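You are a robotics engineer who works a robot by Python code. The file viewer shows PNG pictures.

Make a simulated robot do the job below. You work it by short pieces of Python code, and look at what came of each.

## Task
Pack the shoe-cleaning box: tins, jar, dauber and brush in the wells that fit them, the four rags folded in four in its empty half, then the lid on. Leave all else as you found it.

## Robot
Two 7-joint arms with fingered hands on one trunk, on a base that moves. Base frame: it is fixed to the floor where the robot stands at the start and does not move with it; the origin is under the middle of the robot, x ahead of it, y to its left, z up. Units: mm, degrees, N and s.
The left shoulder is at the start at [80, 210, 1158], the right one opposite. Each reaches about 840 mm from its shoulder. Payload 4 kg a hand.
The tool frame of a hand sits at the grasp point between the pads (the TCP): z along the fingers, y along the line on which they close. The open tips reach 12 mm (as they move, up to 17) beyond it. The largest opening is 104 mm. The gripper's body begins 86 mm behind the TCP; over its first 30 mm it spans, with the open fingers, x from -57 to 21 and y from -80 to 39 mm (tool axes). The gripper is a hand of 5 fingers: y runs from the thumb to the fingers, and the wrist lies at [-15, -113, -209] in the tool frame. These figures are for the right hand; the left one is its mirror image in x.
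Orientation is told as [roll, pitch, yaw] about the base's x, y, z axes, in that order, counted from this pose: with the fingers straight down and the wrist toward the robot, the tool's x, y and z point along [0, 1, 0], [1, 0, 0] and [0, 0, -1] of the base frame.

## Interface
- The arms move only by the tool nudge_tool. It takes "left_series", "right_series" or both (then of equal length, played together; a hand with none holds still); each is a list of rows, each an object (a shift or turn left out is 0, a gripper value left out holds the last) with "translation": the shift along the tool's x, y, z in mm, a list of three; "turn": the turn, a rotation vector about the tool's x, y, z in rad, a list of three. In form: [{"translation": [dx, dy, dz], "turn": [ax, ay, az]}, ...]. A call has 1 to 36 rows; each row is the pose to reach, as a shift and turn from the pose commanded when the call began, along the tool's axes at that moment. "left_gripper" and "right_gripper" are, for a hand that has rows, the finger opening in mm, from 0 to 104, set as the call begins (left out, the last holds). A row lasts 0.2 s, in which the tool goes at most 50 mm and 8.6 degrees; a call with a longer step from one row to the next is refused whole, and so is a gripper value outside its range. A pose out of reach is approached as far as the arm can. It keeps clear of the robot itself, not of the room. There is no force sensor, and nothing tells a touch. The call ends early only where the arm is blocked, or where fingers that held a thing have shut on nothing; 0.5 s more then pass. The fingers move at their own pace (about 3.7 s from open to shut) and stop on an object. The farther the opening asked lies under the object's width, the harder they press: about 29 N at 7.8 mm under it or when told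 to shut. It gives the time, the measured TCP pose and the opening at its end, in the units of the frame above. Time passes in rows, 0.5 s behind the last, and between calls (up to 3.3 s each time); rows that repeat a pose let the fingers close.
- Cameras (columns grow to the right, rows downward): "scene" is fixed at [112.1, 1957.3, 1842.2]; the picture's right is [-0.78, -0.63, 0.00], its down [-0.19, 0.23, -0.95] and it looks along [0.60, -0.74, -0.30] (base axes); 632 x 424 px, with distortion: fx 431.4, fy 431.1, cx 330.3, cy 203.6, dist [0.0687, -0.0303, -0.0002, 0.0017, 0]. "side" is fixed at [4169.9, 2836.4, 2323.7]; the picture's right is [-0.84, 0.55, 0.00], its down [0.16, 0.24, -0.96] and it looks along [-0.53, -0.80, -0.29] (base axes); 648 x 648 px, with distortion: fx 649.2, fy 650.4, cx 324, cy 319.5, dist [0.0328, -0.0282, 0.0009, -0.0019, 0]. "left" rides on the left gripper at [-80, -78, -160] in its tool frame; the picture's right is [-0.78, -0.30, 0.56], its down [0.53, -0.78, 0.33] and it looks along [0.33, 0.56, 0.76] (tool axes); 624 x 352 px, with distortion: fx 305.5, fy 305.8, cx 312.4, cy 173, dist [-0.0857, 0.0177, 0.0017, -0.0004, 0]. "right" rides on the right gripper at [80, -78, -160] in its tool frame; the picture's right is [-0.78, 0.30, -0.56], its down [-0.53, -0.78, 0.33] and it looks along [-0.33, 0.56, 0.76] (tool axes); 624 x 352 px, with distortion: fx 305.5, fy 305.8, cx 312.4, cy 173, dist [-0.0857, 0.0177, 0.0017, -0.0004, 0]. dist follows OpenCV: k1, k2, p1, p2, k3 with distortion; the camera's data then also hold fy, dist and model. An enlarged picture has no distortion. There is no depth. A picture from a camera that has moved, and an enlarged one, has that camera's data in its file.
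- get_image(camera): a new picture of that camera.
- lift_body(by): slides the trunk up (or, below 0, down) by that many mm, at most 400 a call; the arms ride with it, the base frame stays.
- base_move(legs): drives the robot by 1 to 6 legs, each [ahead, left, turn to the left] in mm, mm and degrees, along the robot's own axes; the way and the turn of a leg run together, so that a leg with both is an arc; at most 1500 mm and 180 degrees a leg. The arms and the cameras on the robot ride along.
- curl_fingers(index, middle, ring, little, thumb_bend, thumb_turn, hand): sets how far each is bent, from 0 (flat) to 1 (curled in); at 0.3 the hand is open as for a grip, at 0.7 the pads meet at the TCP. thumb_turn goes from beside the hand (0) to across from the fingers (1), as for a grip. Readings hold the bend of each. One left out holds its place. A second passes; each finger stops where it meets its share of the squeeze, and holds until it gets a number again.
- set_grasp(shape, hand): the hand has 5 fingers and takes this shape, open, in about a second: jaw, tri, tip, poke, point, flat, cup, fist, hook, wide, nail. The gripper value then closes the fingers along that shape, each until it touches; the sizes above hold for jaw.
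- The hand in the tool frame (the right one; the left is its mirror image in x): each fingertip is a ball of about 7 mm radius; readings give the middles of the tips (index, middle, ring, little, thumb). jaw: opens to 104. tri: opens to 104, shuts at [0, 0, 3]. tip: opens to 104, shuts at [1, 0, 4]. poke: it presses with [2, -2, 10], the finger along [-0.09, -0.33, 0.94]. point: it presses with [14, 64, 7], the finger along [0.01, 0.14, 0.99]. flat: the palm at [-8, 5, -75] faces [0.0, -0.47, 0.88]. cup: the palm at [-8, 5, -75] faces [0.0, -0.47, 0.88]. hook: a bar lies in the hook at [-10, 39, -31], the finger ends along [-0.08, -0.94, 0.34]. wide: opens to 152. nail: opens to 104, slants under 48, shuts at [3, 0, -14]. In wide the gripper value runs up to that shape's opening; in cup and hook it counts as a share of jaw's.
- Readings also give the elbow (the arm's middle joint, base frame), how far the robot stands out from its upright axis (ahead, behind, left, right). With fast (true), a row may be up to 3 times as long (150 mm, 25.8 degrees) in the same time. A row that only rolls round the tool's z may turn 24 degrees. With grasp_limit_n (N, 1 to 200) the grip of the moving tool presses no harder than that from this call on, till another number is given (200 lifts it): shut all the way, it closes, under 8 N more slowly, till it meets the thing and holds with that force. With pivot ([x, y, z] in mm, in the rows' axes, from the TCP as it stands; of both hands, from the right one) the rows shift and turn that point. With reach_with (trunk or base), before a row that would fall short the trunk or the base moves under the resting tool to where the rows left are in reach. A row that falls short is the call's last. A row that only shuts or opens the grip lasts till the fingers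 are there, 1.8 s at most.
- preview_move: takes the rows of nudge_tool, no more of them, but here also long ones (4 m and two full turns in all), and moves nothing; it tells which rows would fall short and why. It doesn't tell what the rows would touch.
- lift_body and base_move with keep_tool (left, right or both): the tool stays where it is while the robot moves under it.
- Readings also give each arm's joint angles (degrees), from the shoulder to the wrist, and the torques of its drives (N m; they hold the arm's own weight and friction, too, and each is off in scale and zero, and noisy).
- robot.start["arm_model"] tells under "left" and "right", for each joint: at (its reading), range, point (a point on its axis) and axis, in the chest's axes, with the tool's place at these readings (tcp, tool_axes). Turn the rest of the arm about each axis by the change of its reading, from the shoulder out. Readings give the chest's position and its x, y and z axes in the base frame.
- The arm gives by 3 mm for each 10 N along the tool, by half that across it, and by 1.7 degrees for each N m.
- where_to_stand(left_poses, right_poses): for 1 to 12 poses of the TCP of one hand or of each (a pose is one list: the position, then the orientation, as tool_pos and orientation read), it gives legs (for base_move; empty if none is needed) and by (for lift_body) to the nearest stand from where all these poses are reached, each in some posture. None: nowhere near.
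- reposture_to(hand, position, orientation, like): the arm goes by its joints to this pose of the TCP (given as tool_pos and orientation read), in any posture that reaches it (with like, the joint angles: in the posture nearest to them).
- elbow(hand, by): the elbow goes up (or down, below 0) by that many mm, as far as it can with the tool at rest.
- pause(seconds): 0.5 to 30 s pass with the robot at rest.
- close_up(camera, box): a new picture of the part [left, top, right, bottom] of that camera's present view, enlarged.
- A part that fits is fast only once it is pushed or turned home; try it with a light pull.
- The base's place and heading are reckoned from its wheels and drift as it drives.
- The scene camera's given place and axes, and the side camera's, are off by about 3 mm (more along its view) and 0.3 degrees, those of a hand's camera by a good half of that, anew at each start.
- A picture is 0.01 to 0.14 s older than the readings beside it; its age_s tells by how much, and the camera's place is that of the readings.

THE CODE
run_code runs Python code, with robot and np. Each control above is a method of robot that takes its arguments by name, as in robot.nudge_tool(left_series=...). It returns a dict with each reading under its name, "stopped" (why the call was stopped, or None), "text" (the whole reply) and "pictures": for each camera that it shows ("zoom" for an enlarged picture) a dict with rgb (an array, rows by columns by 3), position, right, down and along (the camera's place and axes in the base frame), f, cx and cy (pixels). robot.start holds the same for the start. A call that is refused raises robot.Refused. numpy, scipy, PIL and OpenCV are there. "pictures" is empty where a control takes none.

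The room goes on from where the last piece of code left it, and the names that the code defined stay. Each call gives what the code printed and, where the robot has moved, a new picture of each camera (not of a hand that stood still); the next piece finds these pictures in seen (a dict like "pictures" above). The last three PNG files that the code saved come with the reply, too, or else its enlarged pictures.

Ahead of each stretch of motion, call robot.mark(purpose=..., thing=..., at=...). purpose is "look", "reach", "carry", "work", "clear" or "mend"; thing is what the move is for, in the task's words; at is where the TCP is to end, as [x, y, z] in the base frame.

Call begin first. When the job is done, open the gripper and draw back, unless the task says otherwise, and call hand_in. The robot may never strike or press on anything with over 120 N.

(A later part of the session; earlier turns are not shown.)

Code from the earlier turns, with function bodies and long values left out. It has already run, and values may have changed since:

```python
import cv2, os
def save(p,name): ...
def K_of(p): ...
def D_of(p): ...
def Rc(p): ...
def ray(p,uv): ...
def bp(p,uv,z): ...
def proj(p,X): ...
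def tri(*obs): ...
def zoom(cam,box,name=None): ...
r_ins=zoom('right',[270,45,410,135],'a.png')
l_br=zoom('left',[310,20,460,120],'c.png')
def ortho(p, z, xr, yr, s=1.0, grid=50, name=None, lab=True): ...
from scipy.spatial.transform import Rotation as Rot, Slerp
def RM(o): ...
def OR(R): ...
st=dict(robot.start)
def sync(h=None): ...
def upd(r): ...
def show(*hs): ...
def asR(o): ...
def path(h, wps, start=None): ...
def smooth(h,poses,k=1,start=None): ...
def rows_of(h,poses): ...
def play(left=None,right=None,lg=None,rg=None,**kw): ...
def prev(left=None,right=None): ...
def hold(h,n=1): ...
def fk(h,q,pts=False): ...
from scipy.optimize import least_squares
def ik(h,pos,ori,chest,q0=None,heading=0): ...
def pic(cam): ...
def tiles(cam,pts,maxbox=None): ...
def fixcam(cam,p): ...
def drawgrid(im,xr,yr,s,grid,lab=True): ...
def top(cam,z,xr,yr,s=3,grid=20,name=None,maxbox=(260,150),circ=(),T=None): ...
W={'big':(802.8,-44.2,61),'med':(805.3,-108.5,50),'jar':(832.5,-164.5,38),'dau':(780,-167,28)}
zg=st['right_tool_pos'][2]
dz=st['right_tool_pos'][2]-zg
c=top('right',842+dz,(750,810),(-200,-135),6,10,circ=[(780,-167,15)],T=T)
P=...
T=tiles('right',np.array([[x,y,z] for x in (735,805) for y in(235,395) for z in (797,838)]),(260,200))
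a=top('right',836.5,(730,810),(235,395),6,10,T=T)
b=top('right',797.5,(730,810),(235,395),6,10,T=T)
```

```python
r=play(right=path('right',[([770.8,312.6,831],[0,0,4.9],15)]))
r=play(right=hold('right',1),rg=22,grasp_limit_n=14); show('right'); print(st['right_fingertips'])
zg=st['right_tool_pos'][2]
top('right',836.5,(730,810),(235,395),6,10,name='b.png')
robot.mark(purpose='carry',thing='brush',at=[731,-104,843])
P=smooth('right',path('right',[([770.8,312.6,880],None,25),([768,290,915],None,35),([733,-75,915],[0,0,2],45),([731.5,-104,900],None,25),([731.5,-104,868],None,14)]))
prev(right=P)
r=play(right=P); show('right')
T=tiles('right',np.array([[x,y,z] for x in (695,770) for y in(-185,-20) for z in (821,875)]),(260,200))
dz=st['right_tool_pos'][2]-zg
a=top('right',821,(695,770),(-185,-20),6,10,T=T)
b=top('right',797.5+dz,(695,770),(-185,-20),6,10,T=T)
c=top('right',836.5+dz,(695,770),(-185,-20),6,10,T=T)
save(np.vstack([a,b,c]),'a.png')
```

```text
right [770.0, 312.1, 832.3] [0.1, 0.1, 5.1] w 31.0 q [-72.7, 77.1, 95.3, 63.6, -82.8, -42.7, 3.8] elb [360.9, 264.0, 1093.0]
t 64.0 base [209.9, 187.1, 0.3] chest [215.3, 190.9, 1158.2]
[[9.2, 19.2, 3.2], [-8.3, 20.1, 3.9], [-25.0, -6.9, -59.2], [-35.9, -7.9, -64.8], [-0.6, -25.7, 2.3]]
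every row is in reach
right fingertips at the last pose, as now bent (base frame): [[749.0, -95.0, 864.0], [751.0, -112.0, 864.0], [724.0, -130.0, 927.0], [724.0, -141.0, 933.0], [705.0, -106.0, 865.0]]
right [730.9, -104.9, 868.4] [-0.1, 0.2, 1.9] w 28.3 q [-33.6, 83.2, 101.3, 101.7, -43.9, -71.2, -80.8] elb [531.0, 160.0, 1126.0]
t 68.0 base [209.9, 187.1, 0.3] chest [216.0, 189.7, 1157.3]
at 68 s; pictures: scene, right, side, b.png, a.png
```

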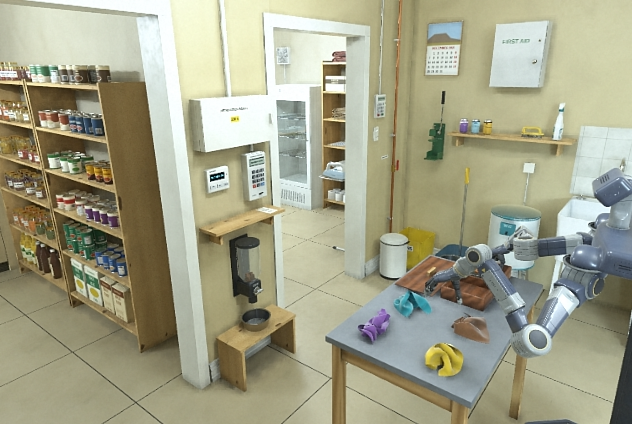

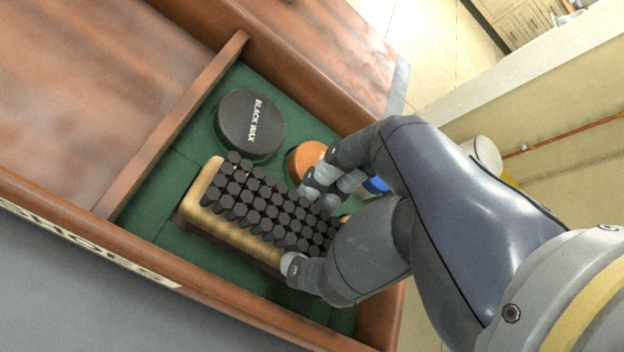

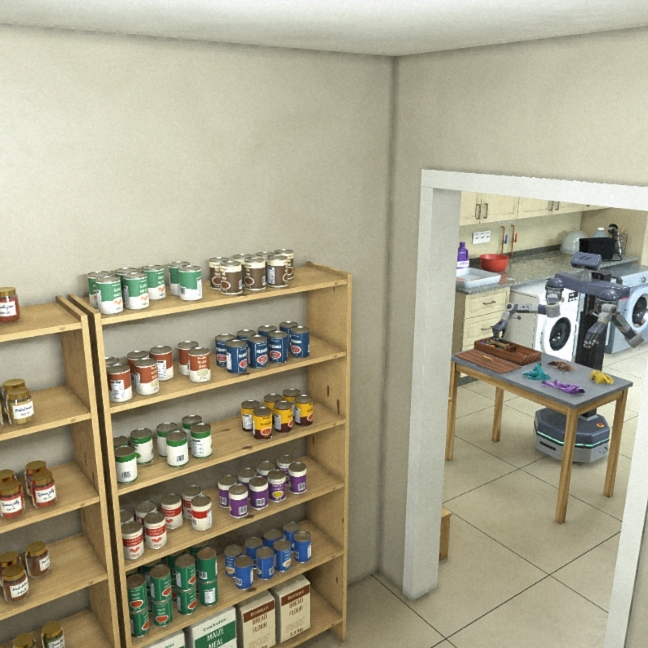

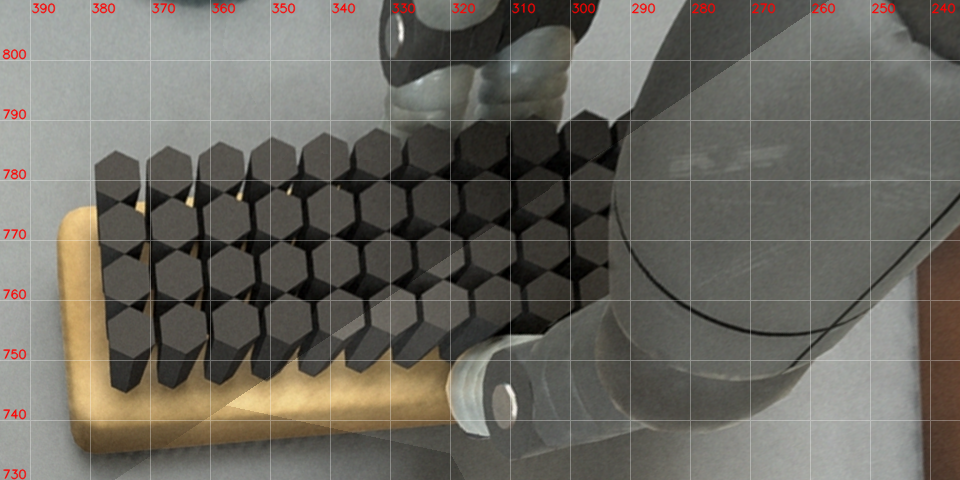

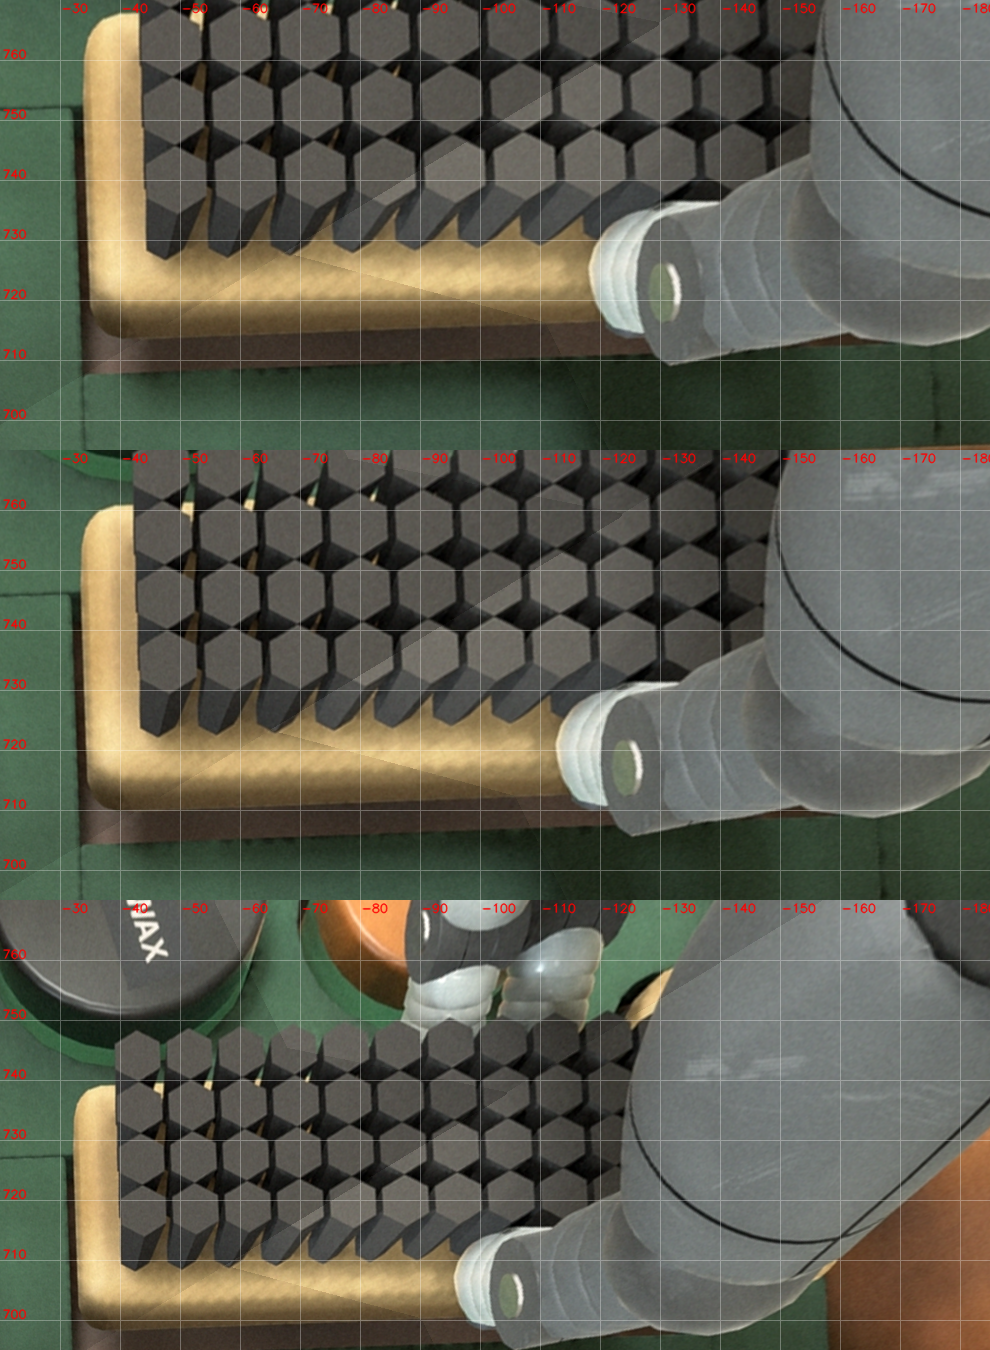

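```python
r=play(right=path('right',[([731.0,-103.9,857],None,6),([731.0,-103.9,844.3],None,4.5)])); show('right'); print(st['right_fingertips'])
top('right',821,(695,770),(-185,-20),6,10,name='a.png');
```

```text
right off by 5.9 [-0.1 -0.6  5.9]
right [730.9, -104.5, 850.2] [0.0, -0.2, 1.9] w 29.3 q [-33.2, 80.5, 103.2, 100.4, -40.4, -70.1, -81.7] elb [530.0, 158.0, 1113.0]
t 69.3 base [209.9, 187.1, 0.3] chest [214.5, 190.6, 1157.6]
[[7.6, 19.1, 4.4], [-8.8, 20.3, 3.8], [-24.7, -4.5, -64.4], [-37.0, -5.4, -70.3], [-1.4, -25.0, 2.1]]
at 69 s; pictures: scene, right, side, a.png
```

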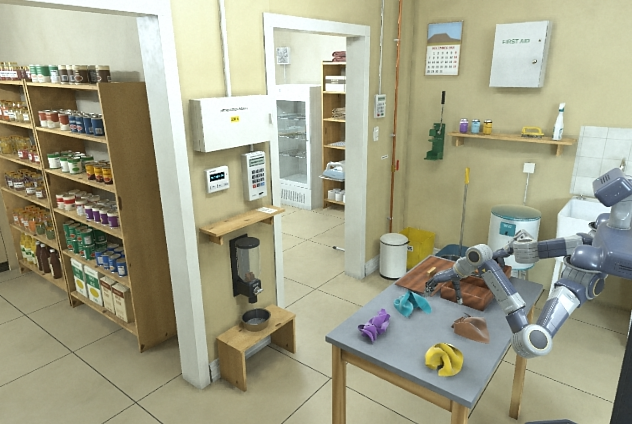

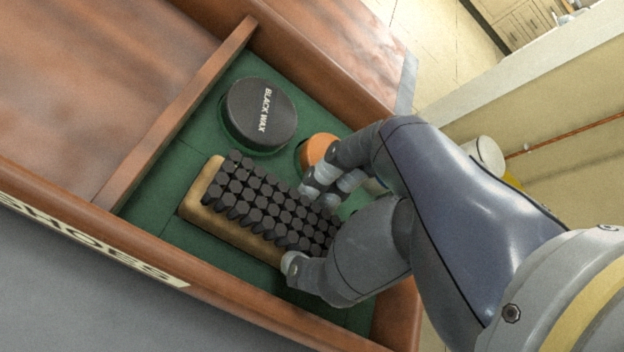

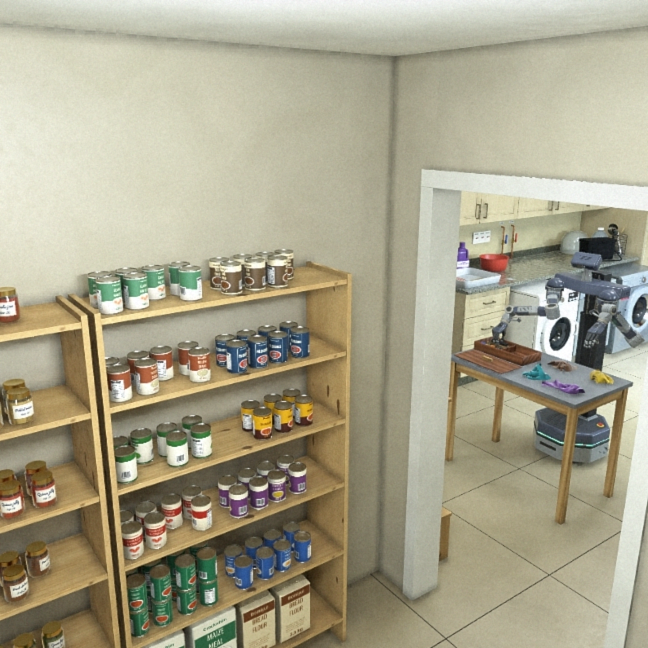

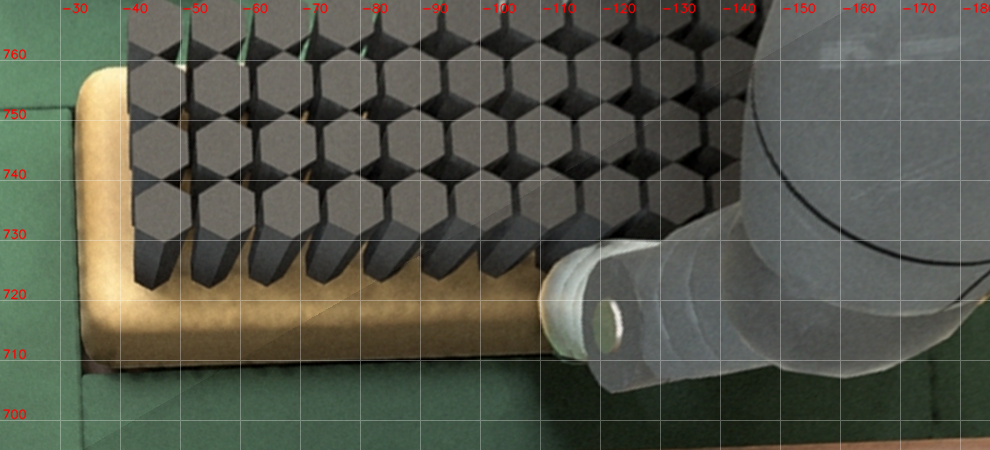

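```python
a=top('right',854.4,(670,800),(-185,-20),6,10,name='a.png')
zoom('side',[475,305,530,360],'b.png'); zoom('scene',[475,235,535,295],'c.png'); print(st['right_joint torques'])
```

```text
[0.27, 7.96, -2.17, 0.29, -0.3, 0.18, -0.03]
at 69 s; pictures: a.png, b.png, c.png
```

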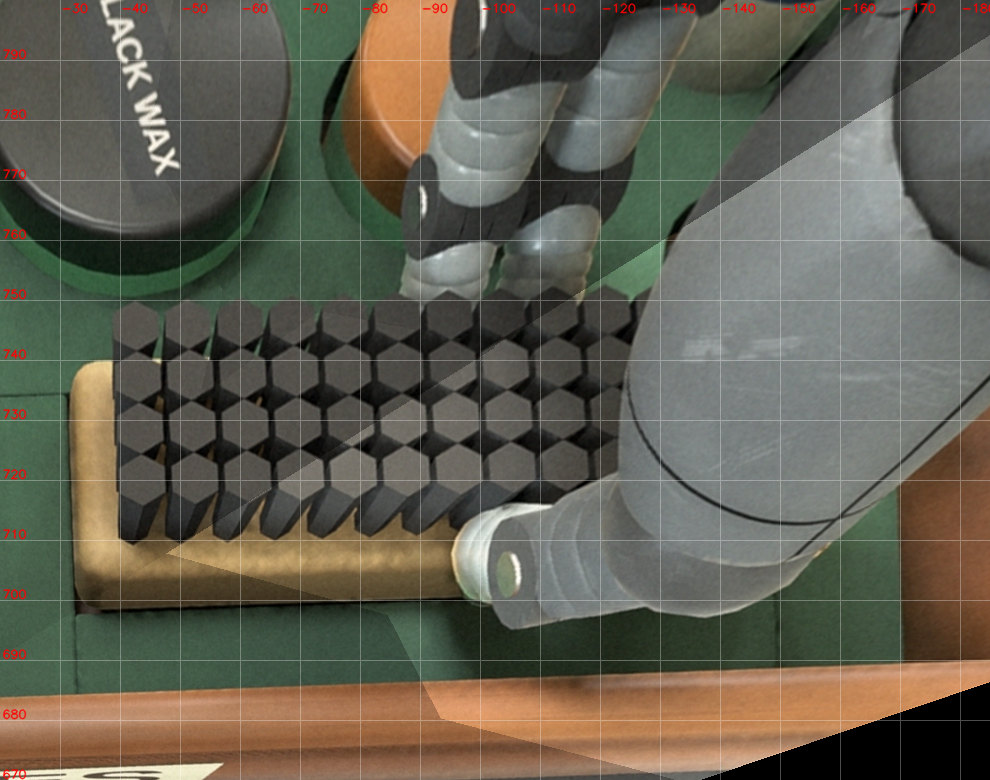

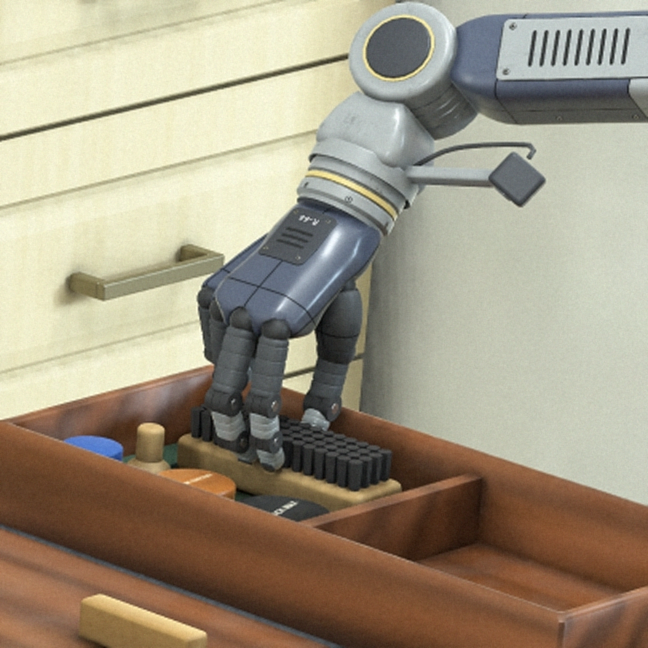

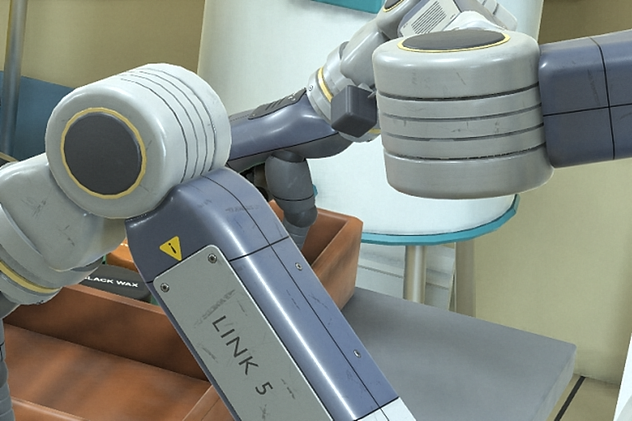

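```python
Th=T  # tiles from the hover pose
Tn=[zoom('right',[190,140,345,270])]
def tufts(T,z,x0,y0,yaw,n=9):
    s=8; xr=(700,765); yr=(-135,-25)
    im=top('right',z,xr,yr,s,0,T=T); g=cv2.GaussianBlur(cv2.cvtColor(im,cv2.COLOR_RGB2GRAY).astype(np.float32),(0,0),1.5)
    g=np.log(g+5)
    k=np.zeros((101,101),np.float32)
    hexp=lambda r:np.array([[50+r*s*np.sin(a),50+r*s*np.cos(a)] for a in np.radians(np.arange(6)*60+yaw)])
    cv2.fillPoly(k,[(hexp(5.0)*16).astype(np.int32)],-1,cv2.LINE_8,4); cv2.fillPoly(k,[(hexp(4.3)*16).astype(np.int32)],1,cv2.LINE_8,4); cv2.fillPoly(k,[(hexp(3.5)*16).astype(np.int32)],0,cv2.LINE_8,4)
    k[k>0]/=(k>0).sum(); k[k<0]/=(k<0).sum()
    c=cv2.filter2D(g,-1,k); out=[]
    for i in range(1,n):
        for j in range(1,4):
            x=x0+8.65*j+8.7*i*np.sin(np.radians(yaw)); y=y0-8.75*i+8.65*j*np.sin(np.radians(yaw))
            u=int((yr[1]-y)*s); v=int((xr[1]-x)*s); w=c[v-12:v+13,u-12:u+13]; a,b=np.unravel_index(w.argmax(),w.shape)
            u+=b-12; v+=a-12; cv2.circle(im,(int(u),int(v)),3,(255,0,255),-1)
            out.append((i,j,xr[1]-v/s,yr[1]-u/s))
    return np.array(out),im
def fitg(o,z,cam):
    C=np.array(cam['position'])
    def f(p):
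        R=Rot.from_euler('xyz',p[3:],degrees=True).as_matrix()
        X=np.c_[(o[:,1]-1.5)*8.65,(7-o[:,0])*8.68,np.zeros(len(o))]@R.T+p[:3]
        Y=C+(X-C)*((z-C[2])/(X[:,2]-C[2]))[:,None]
        return (Y[:,:2]-o[:,2:]).ravel()
    s=least_squares(f,[733,-104,z,0,0,2],loss='soft_l1',f_scale=0.15); return s.x.round(2),np.abs(s.fun).mean().round(2)
o1,i1=tufts(Th,872.6,718.4,-43.7,2.2); o2,i2=tufts(Tn,854.4,720,-43.5,1.9)
print(fitg(o1,872.6,Th[0]),fitg(o2,854.4,Tn[0])); save(np.vstack([i1,i2]),'a.png')
```

```text
(array([ 7.3314e+02, -1.0396e+02,  8.7377e+02, -7.0000e-01,  7.0000e-01,
        1.9900e+00]), np.float64(0.05)) (array([ 7.3419e+02, -1.0363e+02,  8.5614e+02,  2.0000e-02,  1.9500e+00,
        2.0300e+00]), np.float64(0.08))
at 69 s; pictures: a.png
```

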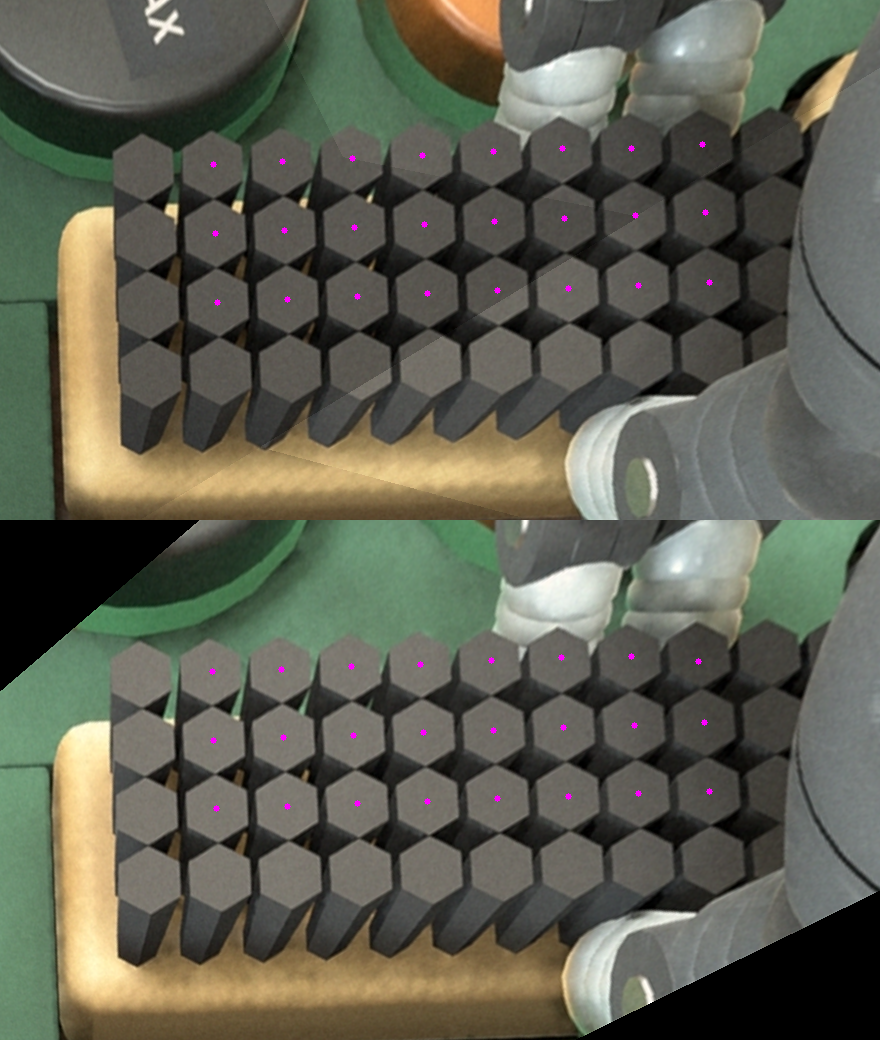

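```python
robot.mark(purpose='mend',thing='brush',at=[732,-105.5,843])
r=play(right=path('right',[([731.6,-104.6,852],None,9),([732.4,-105.4,852],None,9),([732.2,-105.4,845],None,3.5)])); show('right'); print(st['right_fingertips'])
top('right',821,(695,770),(-185,-20),6,10,name='a.png');
```

```text
right off by 5.5 [-0.5 -0.3  5.5]
right [731.7, -105.7, 850.5] [0.1, -0.1, 1.9] w 28.9 q [-32.9, 80.8, 103.5, 100.2, -40.6, -69.9, -82.0] elb [532.0, 156.0, 1115.0]
t 70.5 base [209.9, 187.1, 0.3] chest [214.9, 190.5, 1158.5]
[[8.7, 19.4, 3.5], [-8.8, 20.3, 3.8], [-25.0, -4.1, -64.5], [-37.0, -5.4, -70.3], [0.2, -24.5, 2.8]]
at 71 s; pictures: scene, side, a.png
```

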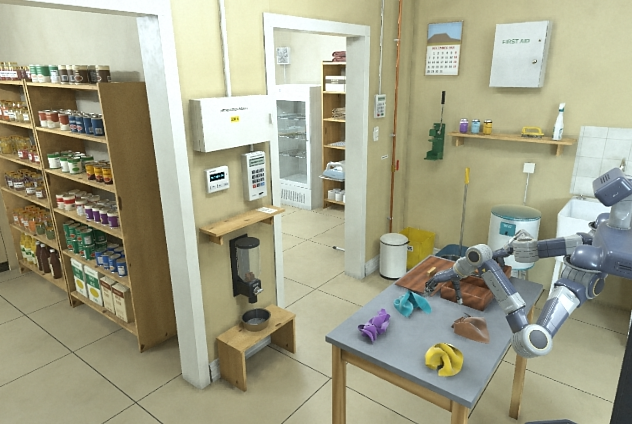

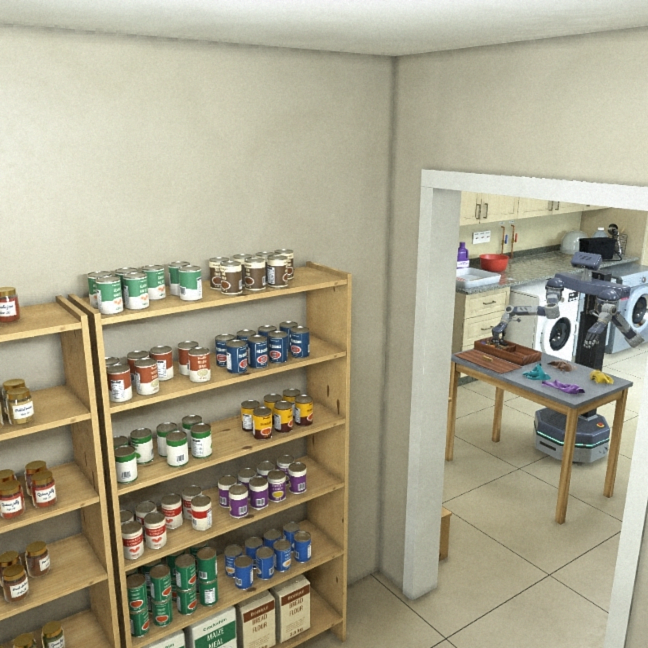

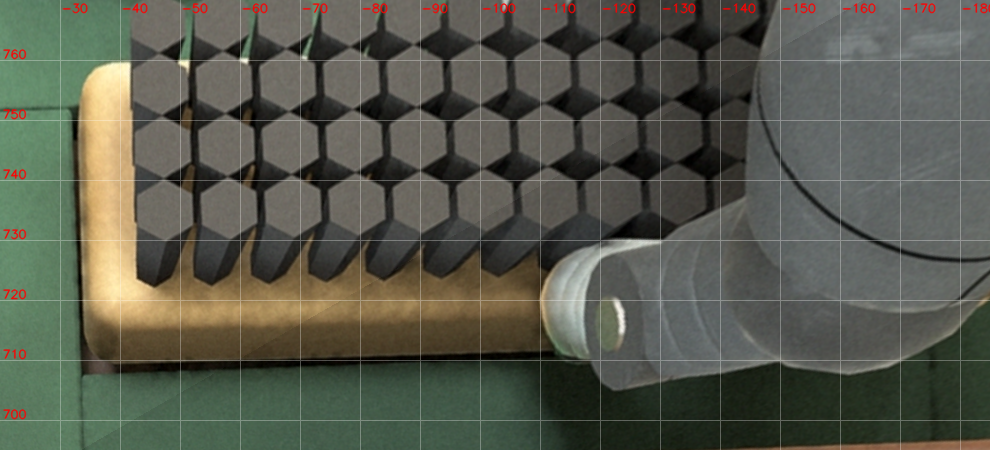

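```python
sd=zoom('side',[486,336,514,356]); im=cv2.resize(sd['rgb'],None,fx=1.6,fy=1.6,interpolation=cv2.INTER_CUBIC); save(im,'a.png')
zoom('right',[170,150,260,250],'b.png')
zoom('right',[290,170,400,330],'c.png');
```

```text
at 71 s; pictures: a.png, b.png, c.png
```

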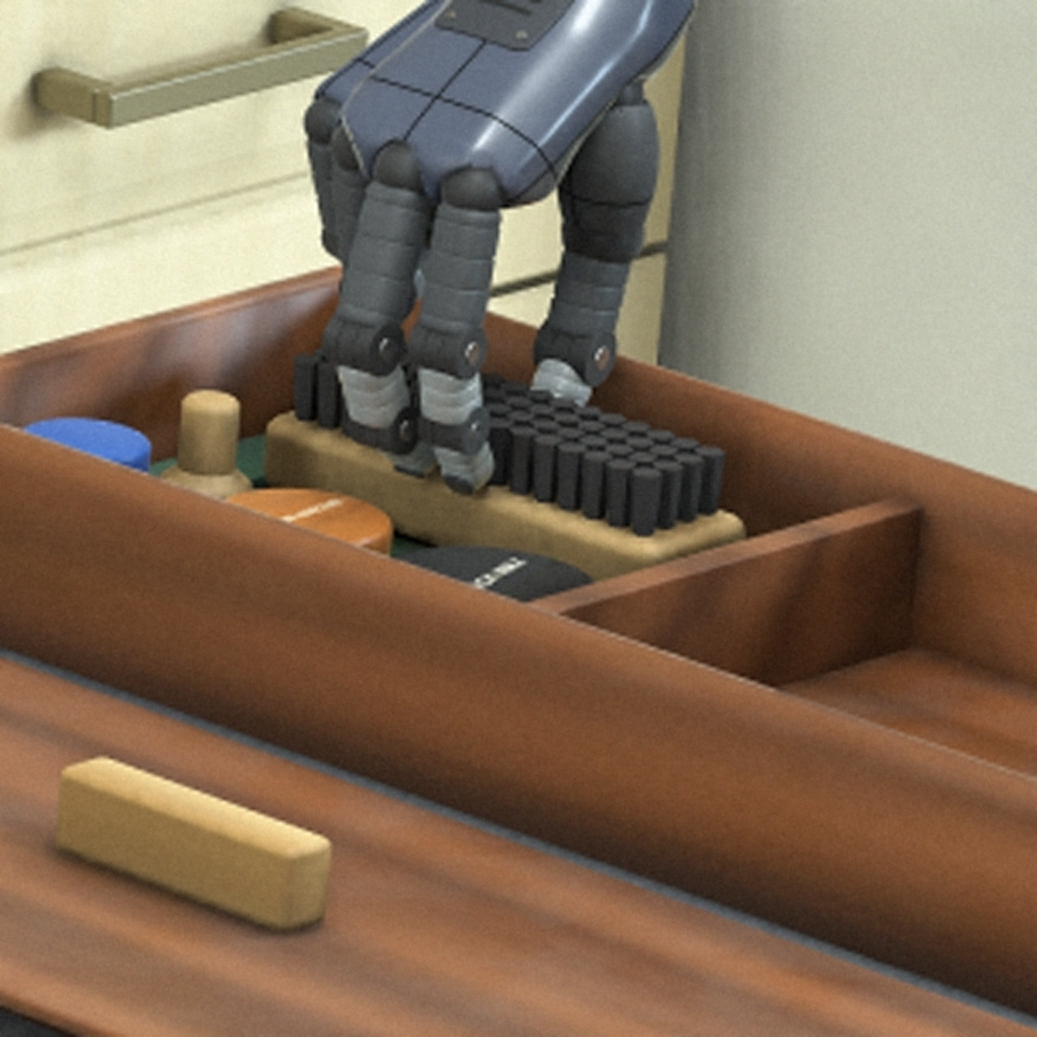

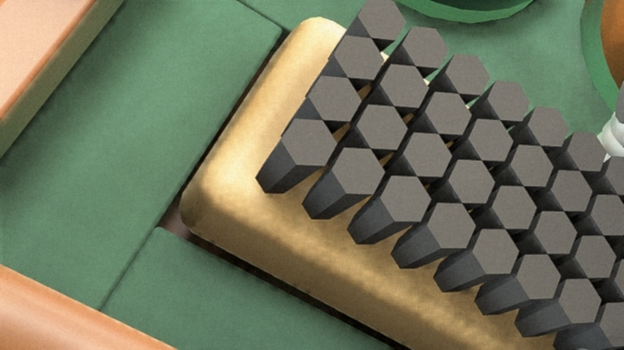

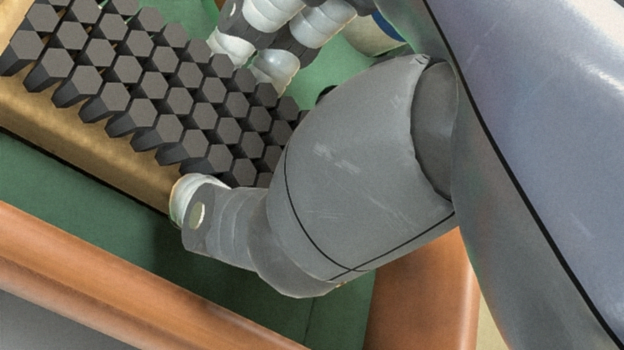

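```python
np.set_printoptions(suppress=True,precision=2,linewidth=150)
Tn=[zoom('right',[190,140,345,270])]
o2,i2=tufts(Tn,854.4,720.2,-44.0,1.9); print(fitg(o2,854.4,Tn[0]))
a=ortho(l_br,814,(730,820),(230,400),6,grid=10); b=ortho(r_ins,821,(700,770),(-60,-10),6,grid=10)
save(a,'a.png')
top('right',821,(685,770),(-205,-110),8,5,name='b.png')
top('right',821,(700,765),(-70,-20),12,5,name='c.png');
```

```text
(array([ 734.37, -104.22,  856.16,    0.18,    1.9 ,    1.83]), np.float64(0.08))
at 71 s; pictures: a.png, b.png, c.png
```

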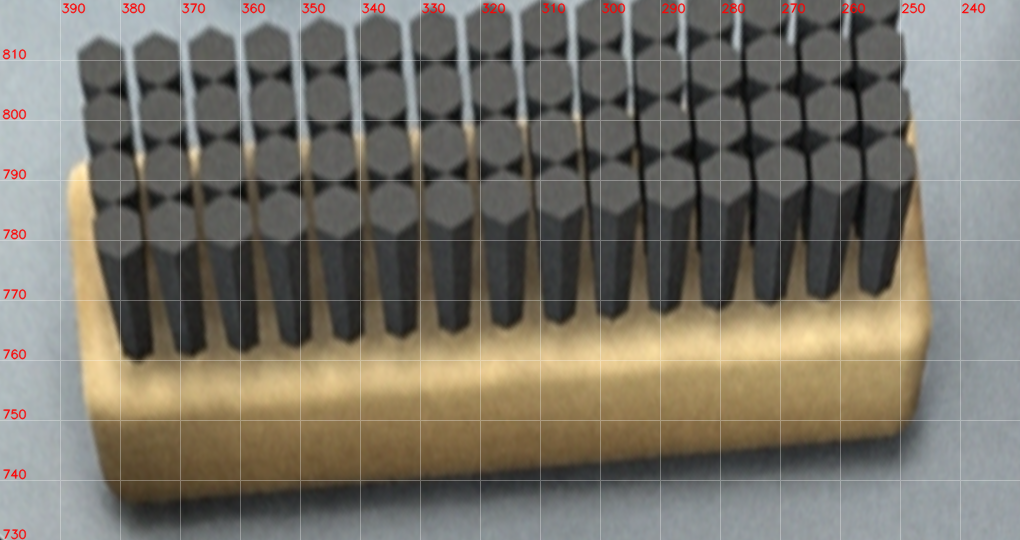

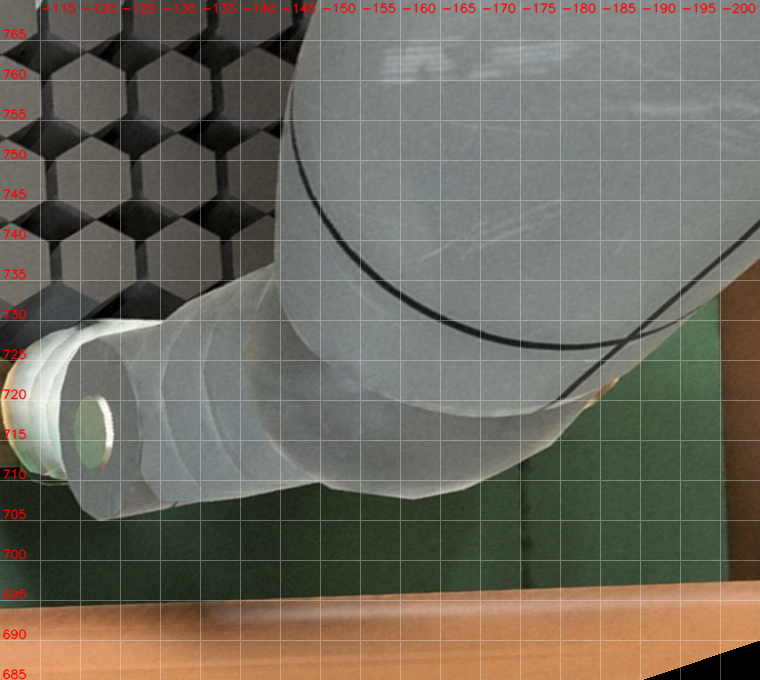

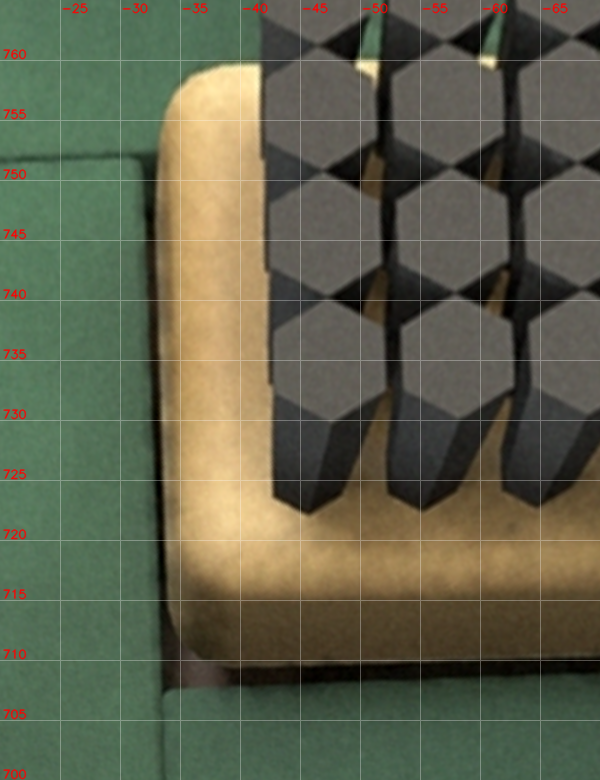

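```python
r=play(right=path('right',[([732.2,-105.8,855],None,10),([732.2,-106.6,855],None,9)])); show('right')
Tn=[zoom('right',[190,140,345,270])]
o2,i2=tufts(Tn,860.3,719.5,-45.3,1.9); print(fitg(o2,860.3,Tn[0]))
top('right',821,(700,765),(-70,-20),12,5,name='c.png');
```

```text
right [731.1, -107.5, 855.5] [0.1, 0.0, 2.0] w 28.5 q [-32.8, 81.3, 102.7, 100.7, -41.3, -70.7, -81.8] elb [532.0, 156.0, 1117.0]
t 71.5 base [209.9, 187.1, 0.3] chest [216.0, 189.8, 1158.2]
(array([ 733.32, -105.87,  860.83,   -0.15,    0.56,    1.81]), np.float64(0.08))
at 72 s; pictures: scene, right, side, c.png
```

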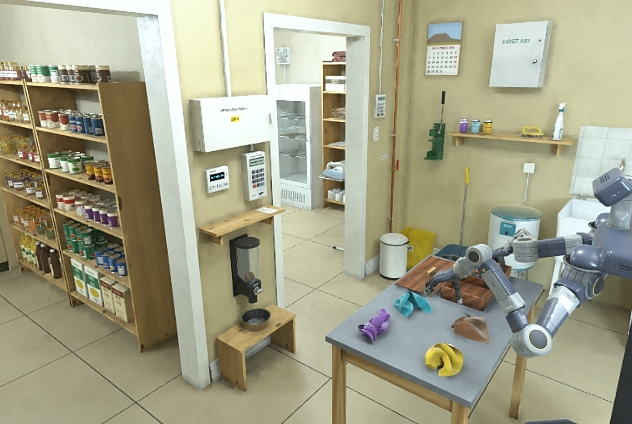

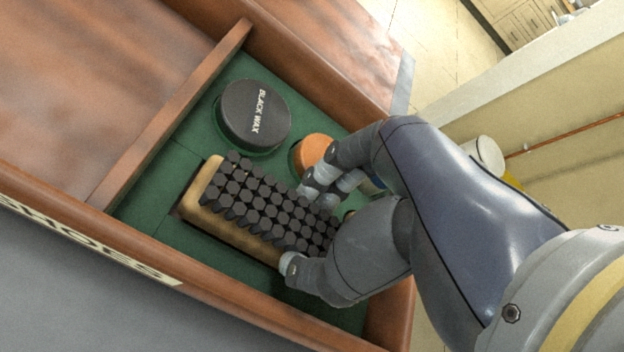

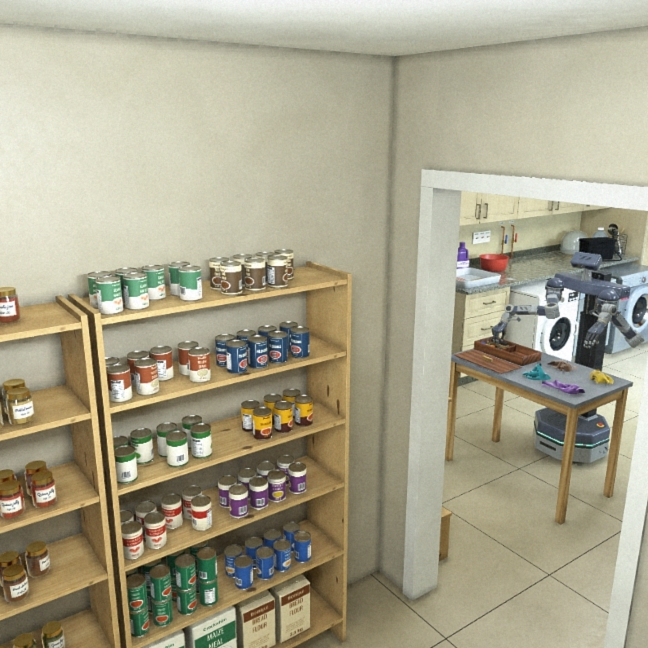

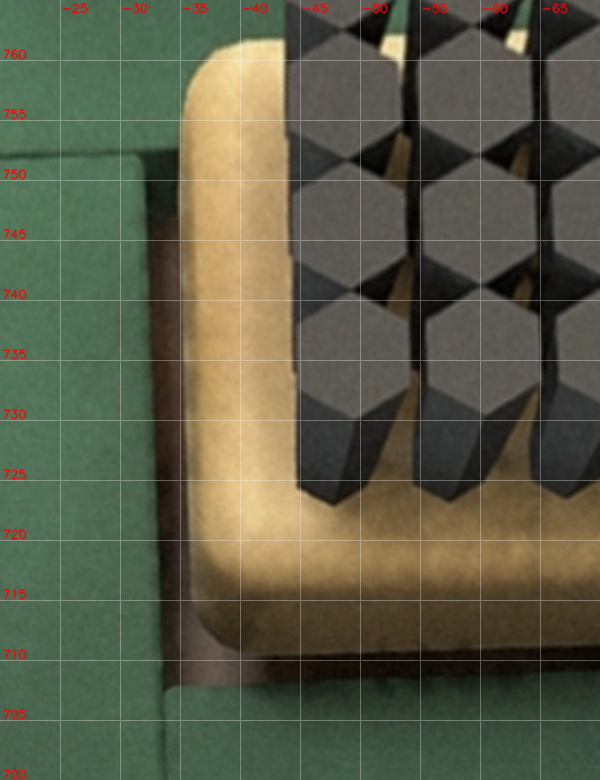

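```python
r=play(right=path('right',[([733.4,-106.2,854],[0,0,2.2],10),([733.3,-106.2,843],None,3)])); show('right')
top('right',821,(695,770),(-185,-20),6,10,name='a.png');
```

```text
right [732.6, -106.8, 843.4] [0.1, 0.0, 2.0] w 27.9 q [-32.8, 79.7, 103.8, 99.7, -39.6, -69.7, -82.0] elb [531.0, 155.0, 1109.0]
t 73.0 base [209.9, 187.1, 0.3] chest [216.0, 189.8, 1158.3]
at 73 s; pictures: scene, right, side, a.png
```

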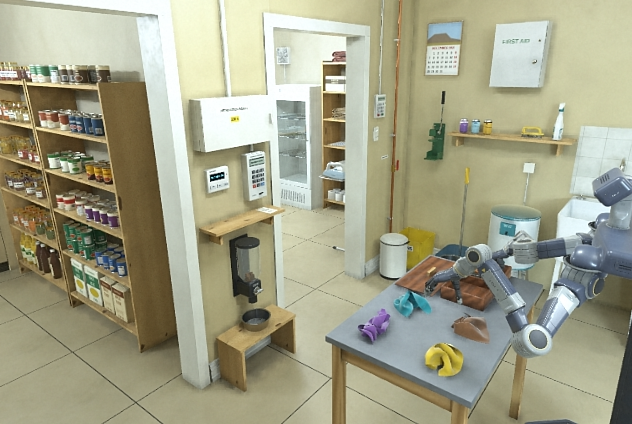

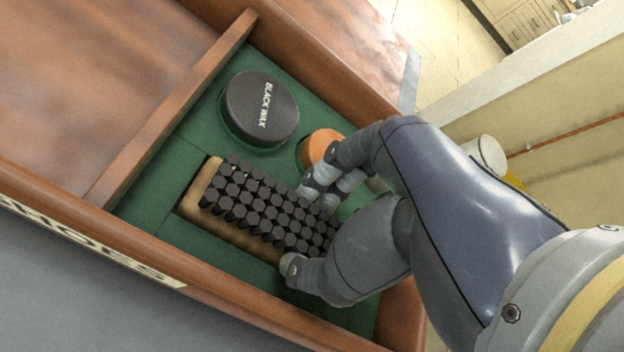

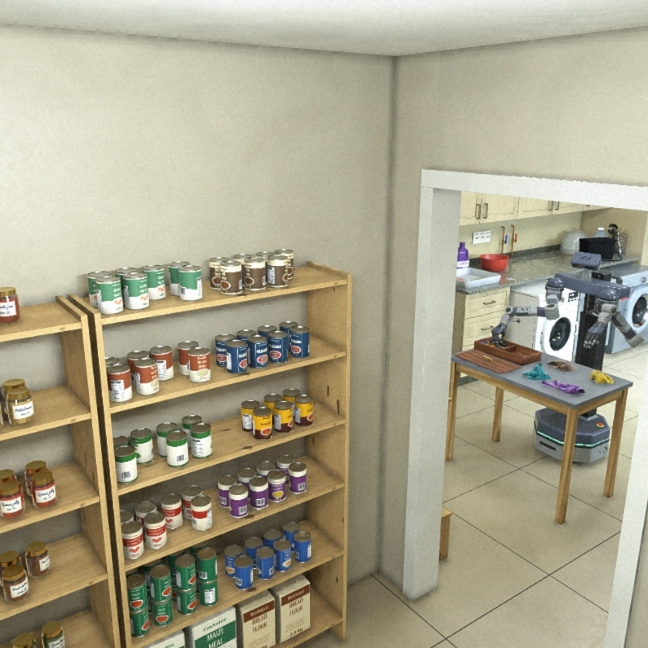

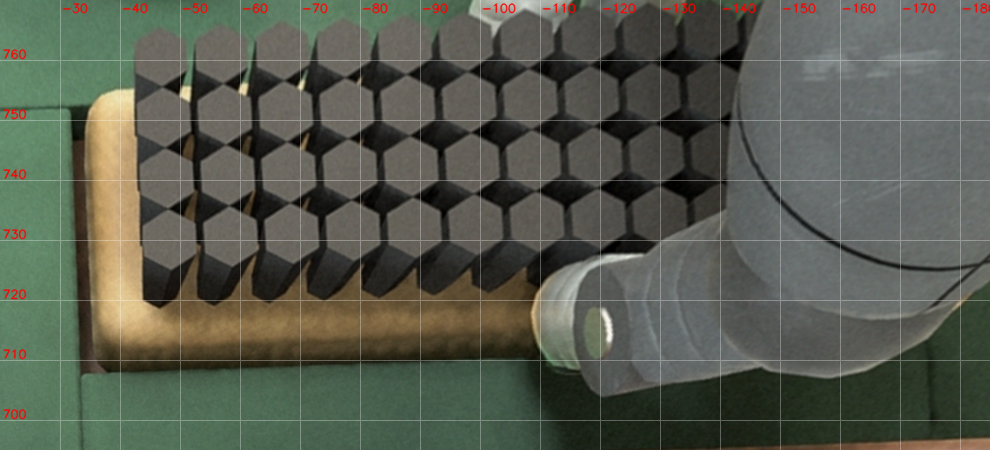

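```python
r=play(right=path('right',[([733.3,-106.2,840.5],None,3)])); show('right')
robot.mark(purpose='clear',thing='brush',at=[715,-60,950])
r=play(right=hold('right',1),rg=46)
r=play(right=smooth('right',path('right',[([732,-106.2,875],None,18),([715,-60,950],None,35)]))); show()
zoom('right',[130,60,420,300],'a.png')
zoom('scene',[415,300,500,390],'b.png')
top('left',801,(520,1060),(230,780),2,50,name='c.png');
```

```text
right [732.7, -106.7, 840.8] [0.2, 0.0, 2.0] w 27.9 q [-32.6, 79.8, 104.4, 99.5, -39.5, -69.2, -82.5] elb [532.0, 155.0, 1110.0]
t 73.8 base [209.9, 187.1, 0.3] chest [216.0, 189.8, 1158.1]
left [685.8, 578.3, 1025.3] [-0.1, 0.1, 0.1] w 103.7 q [71.1, 67.5, -48.0, 101.6, 61.7, -96.8, 10.2] elb [366.0, 661.0, 1026.0]
right [713.5, -60.3, 950.0] [0.1, -0.1, 2.0] w 45.4 q [-43.9, 93.6, 91.1, 110.1, -57.5, -75.2, -73.5] elb [495.0, 201.0, 1173.0]
t 76.8 base [209.9, 187.1, 0.3] chest [215.2, 190.2, 1153.2]
at 77 s; pictures: scene, right, side, a.png, b.png, c.png
```

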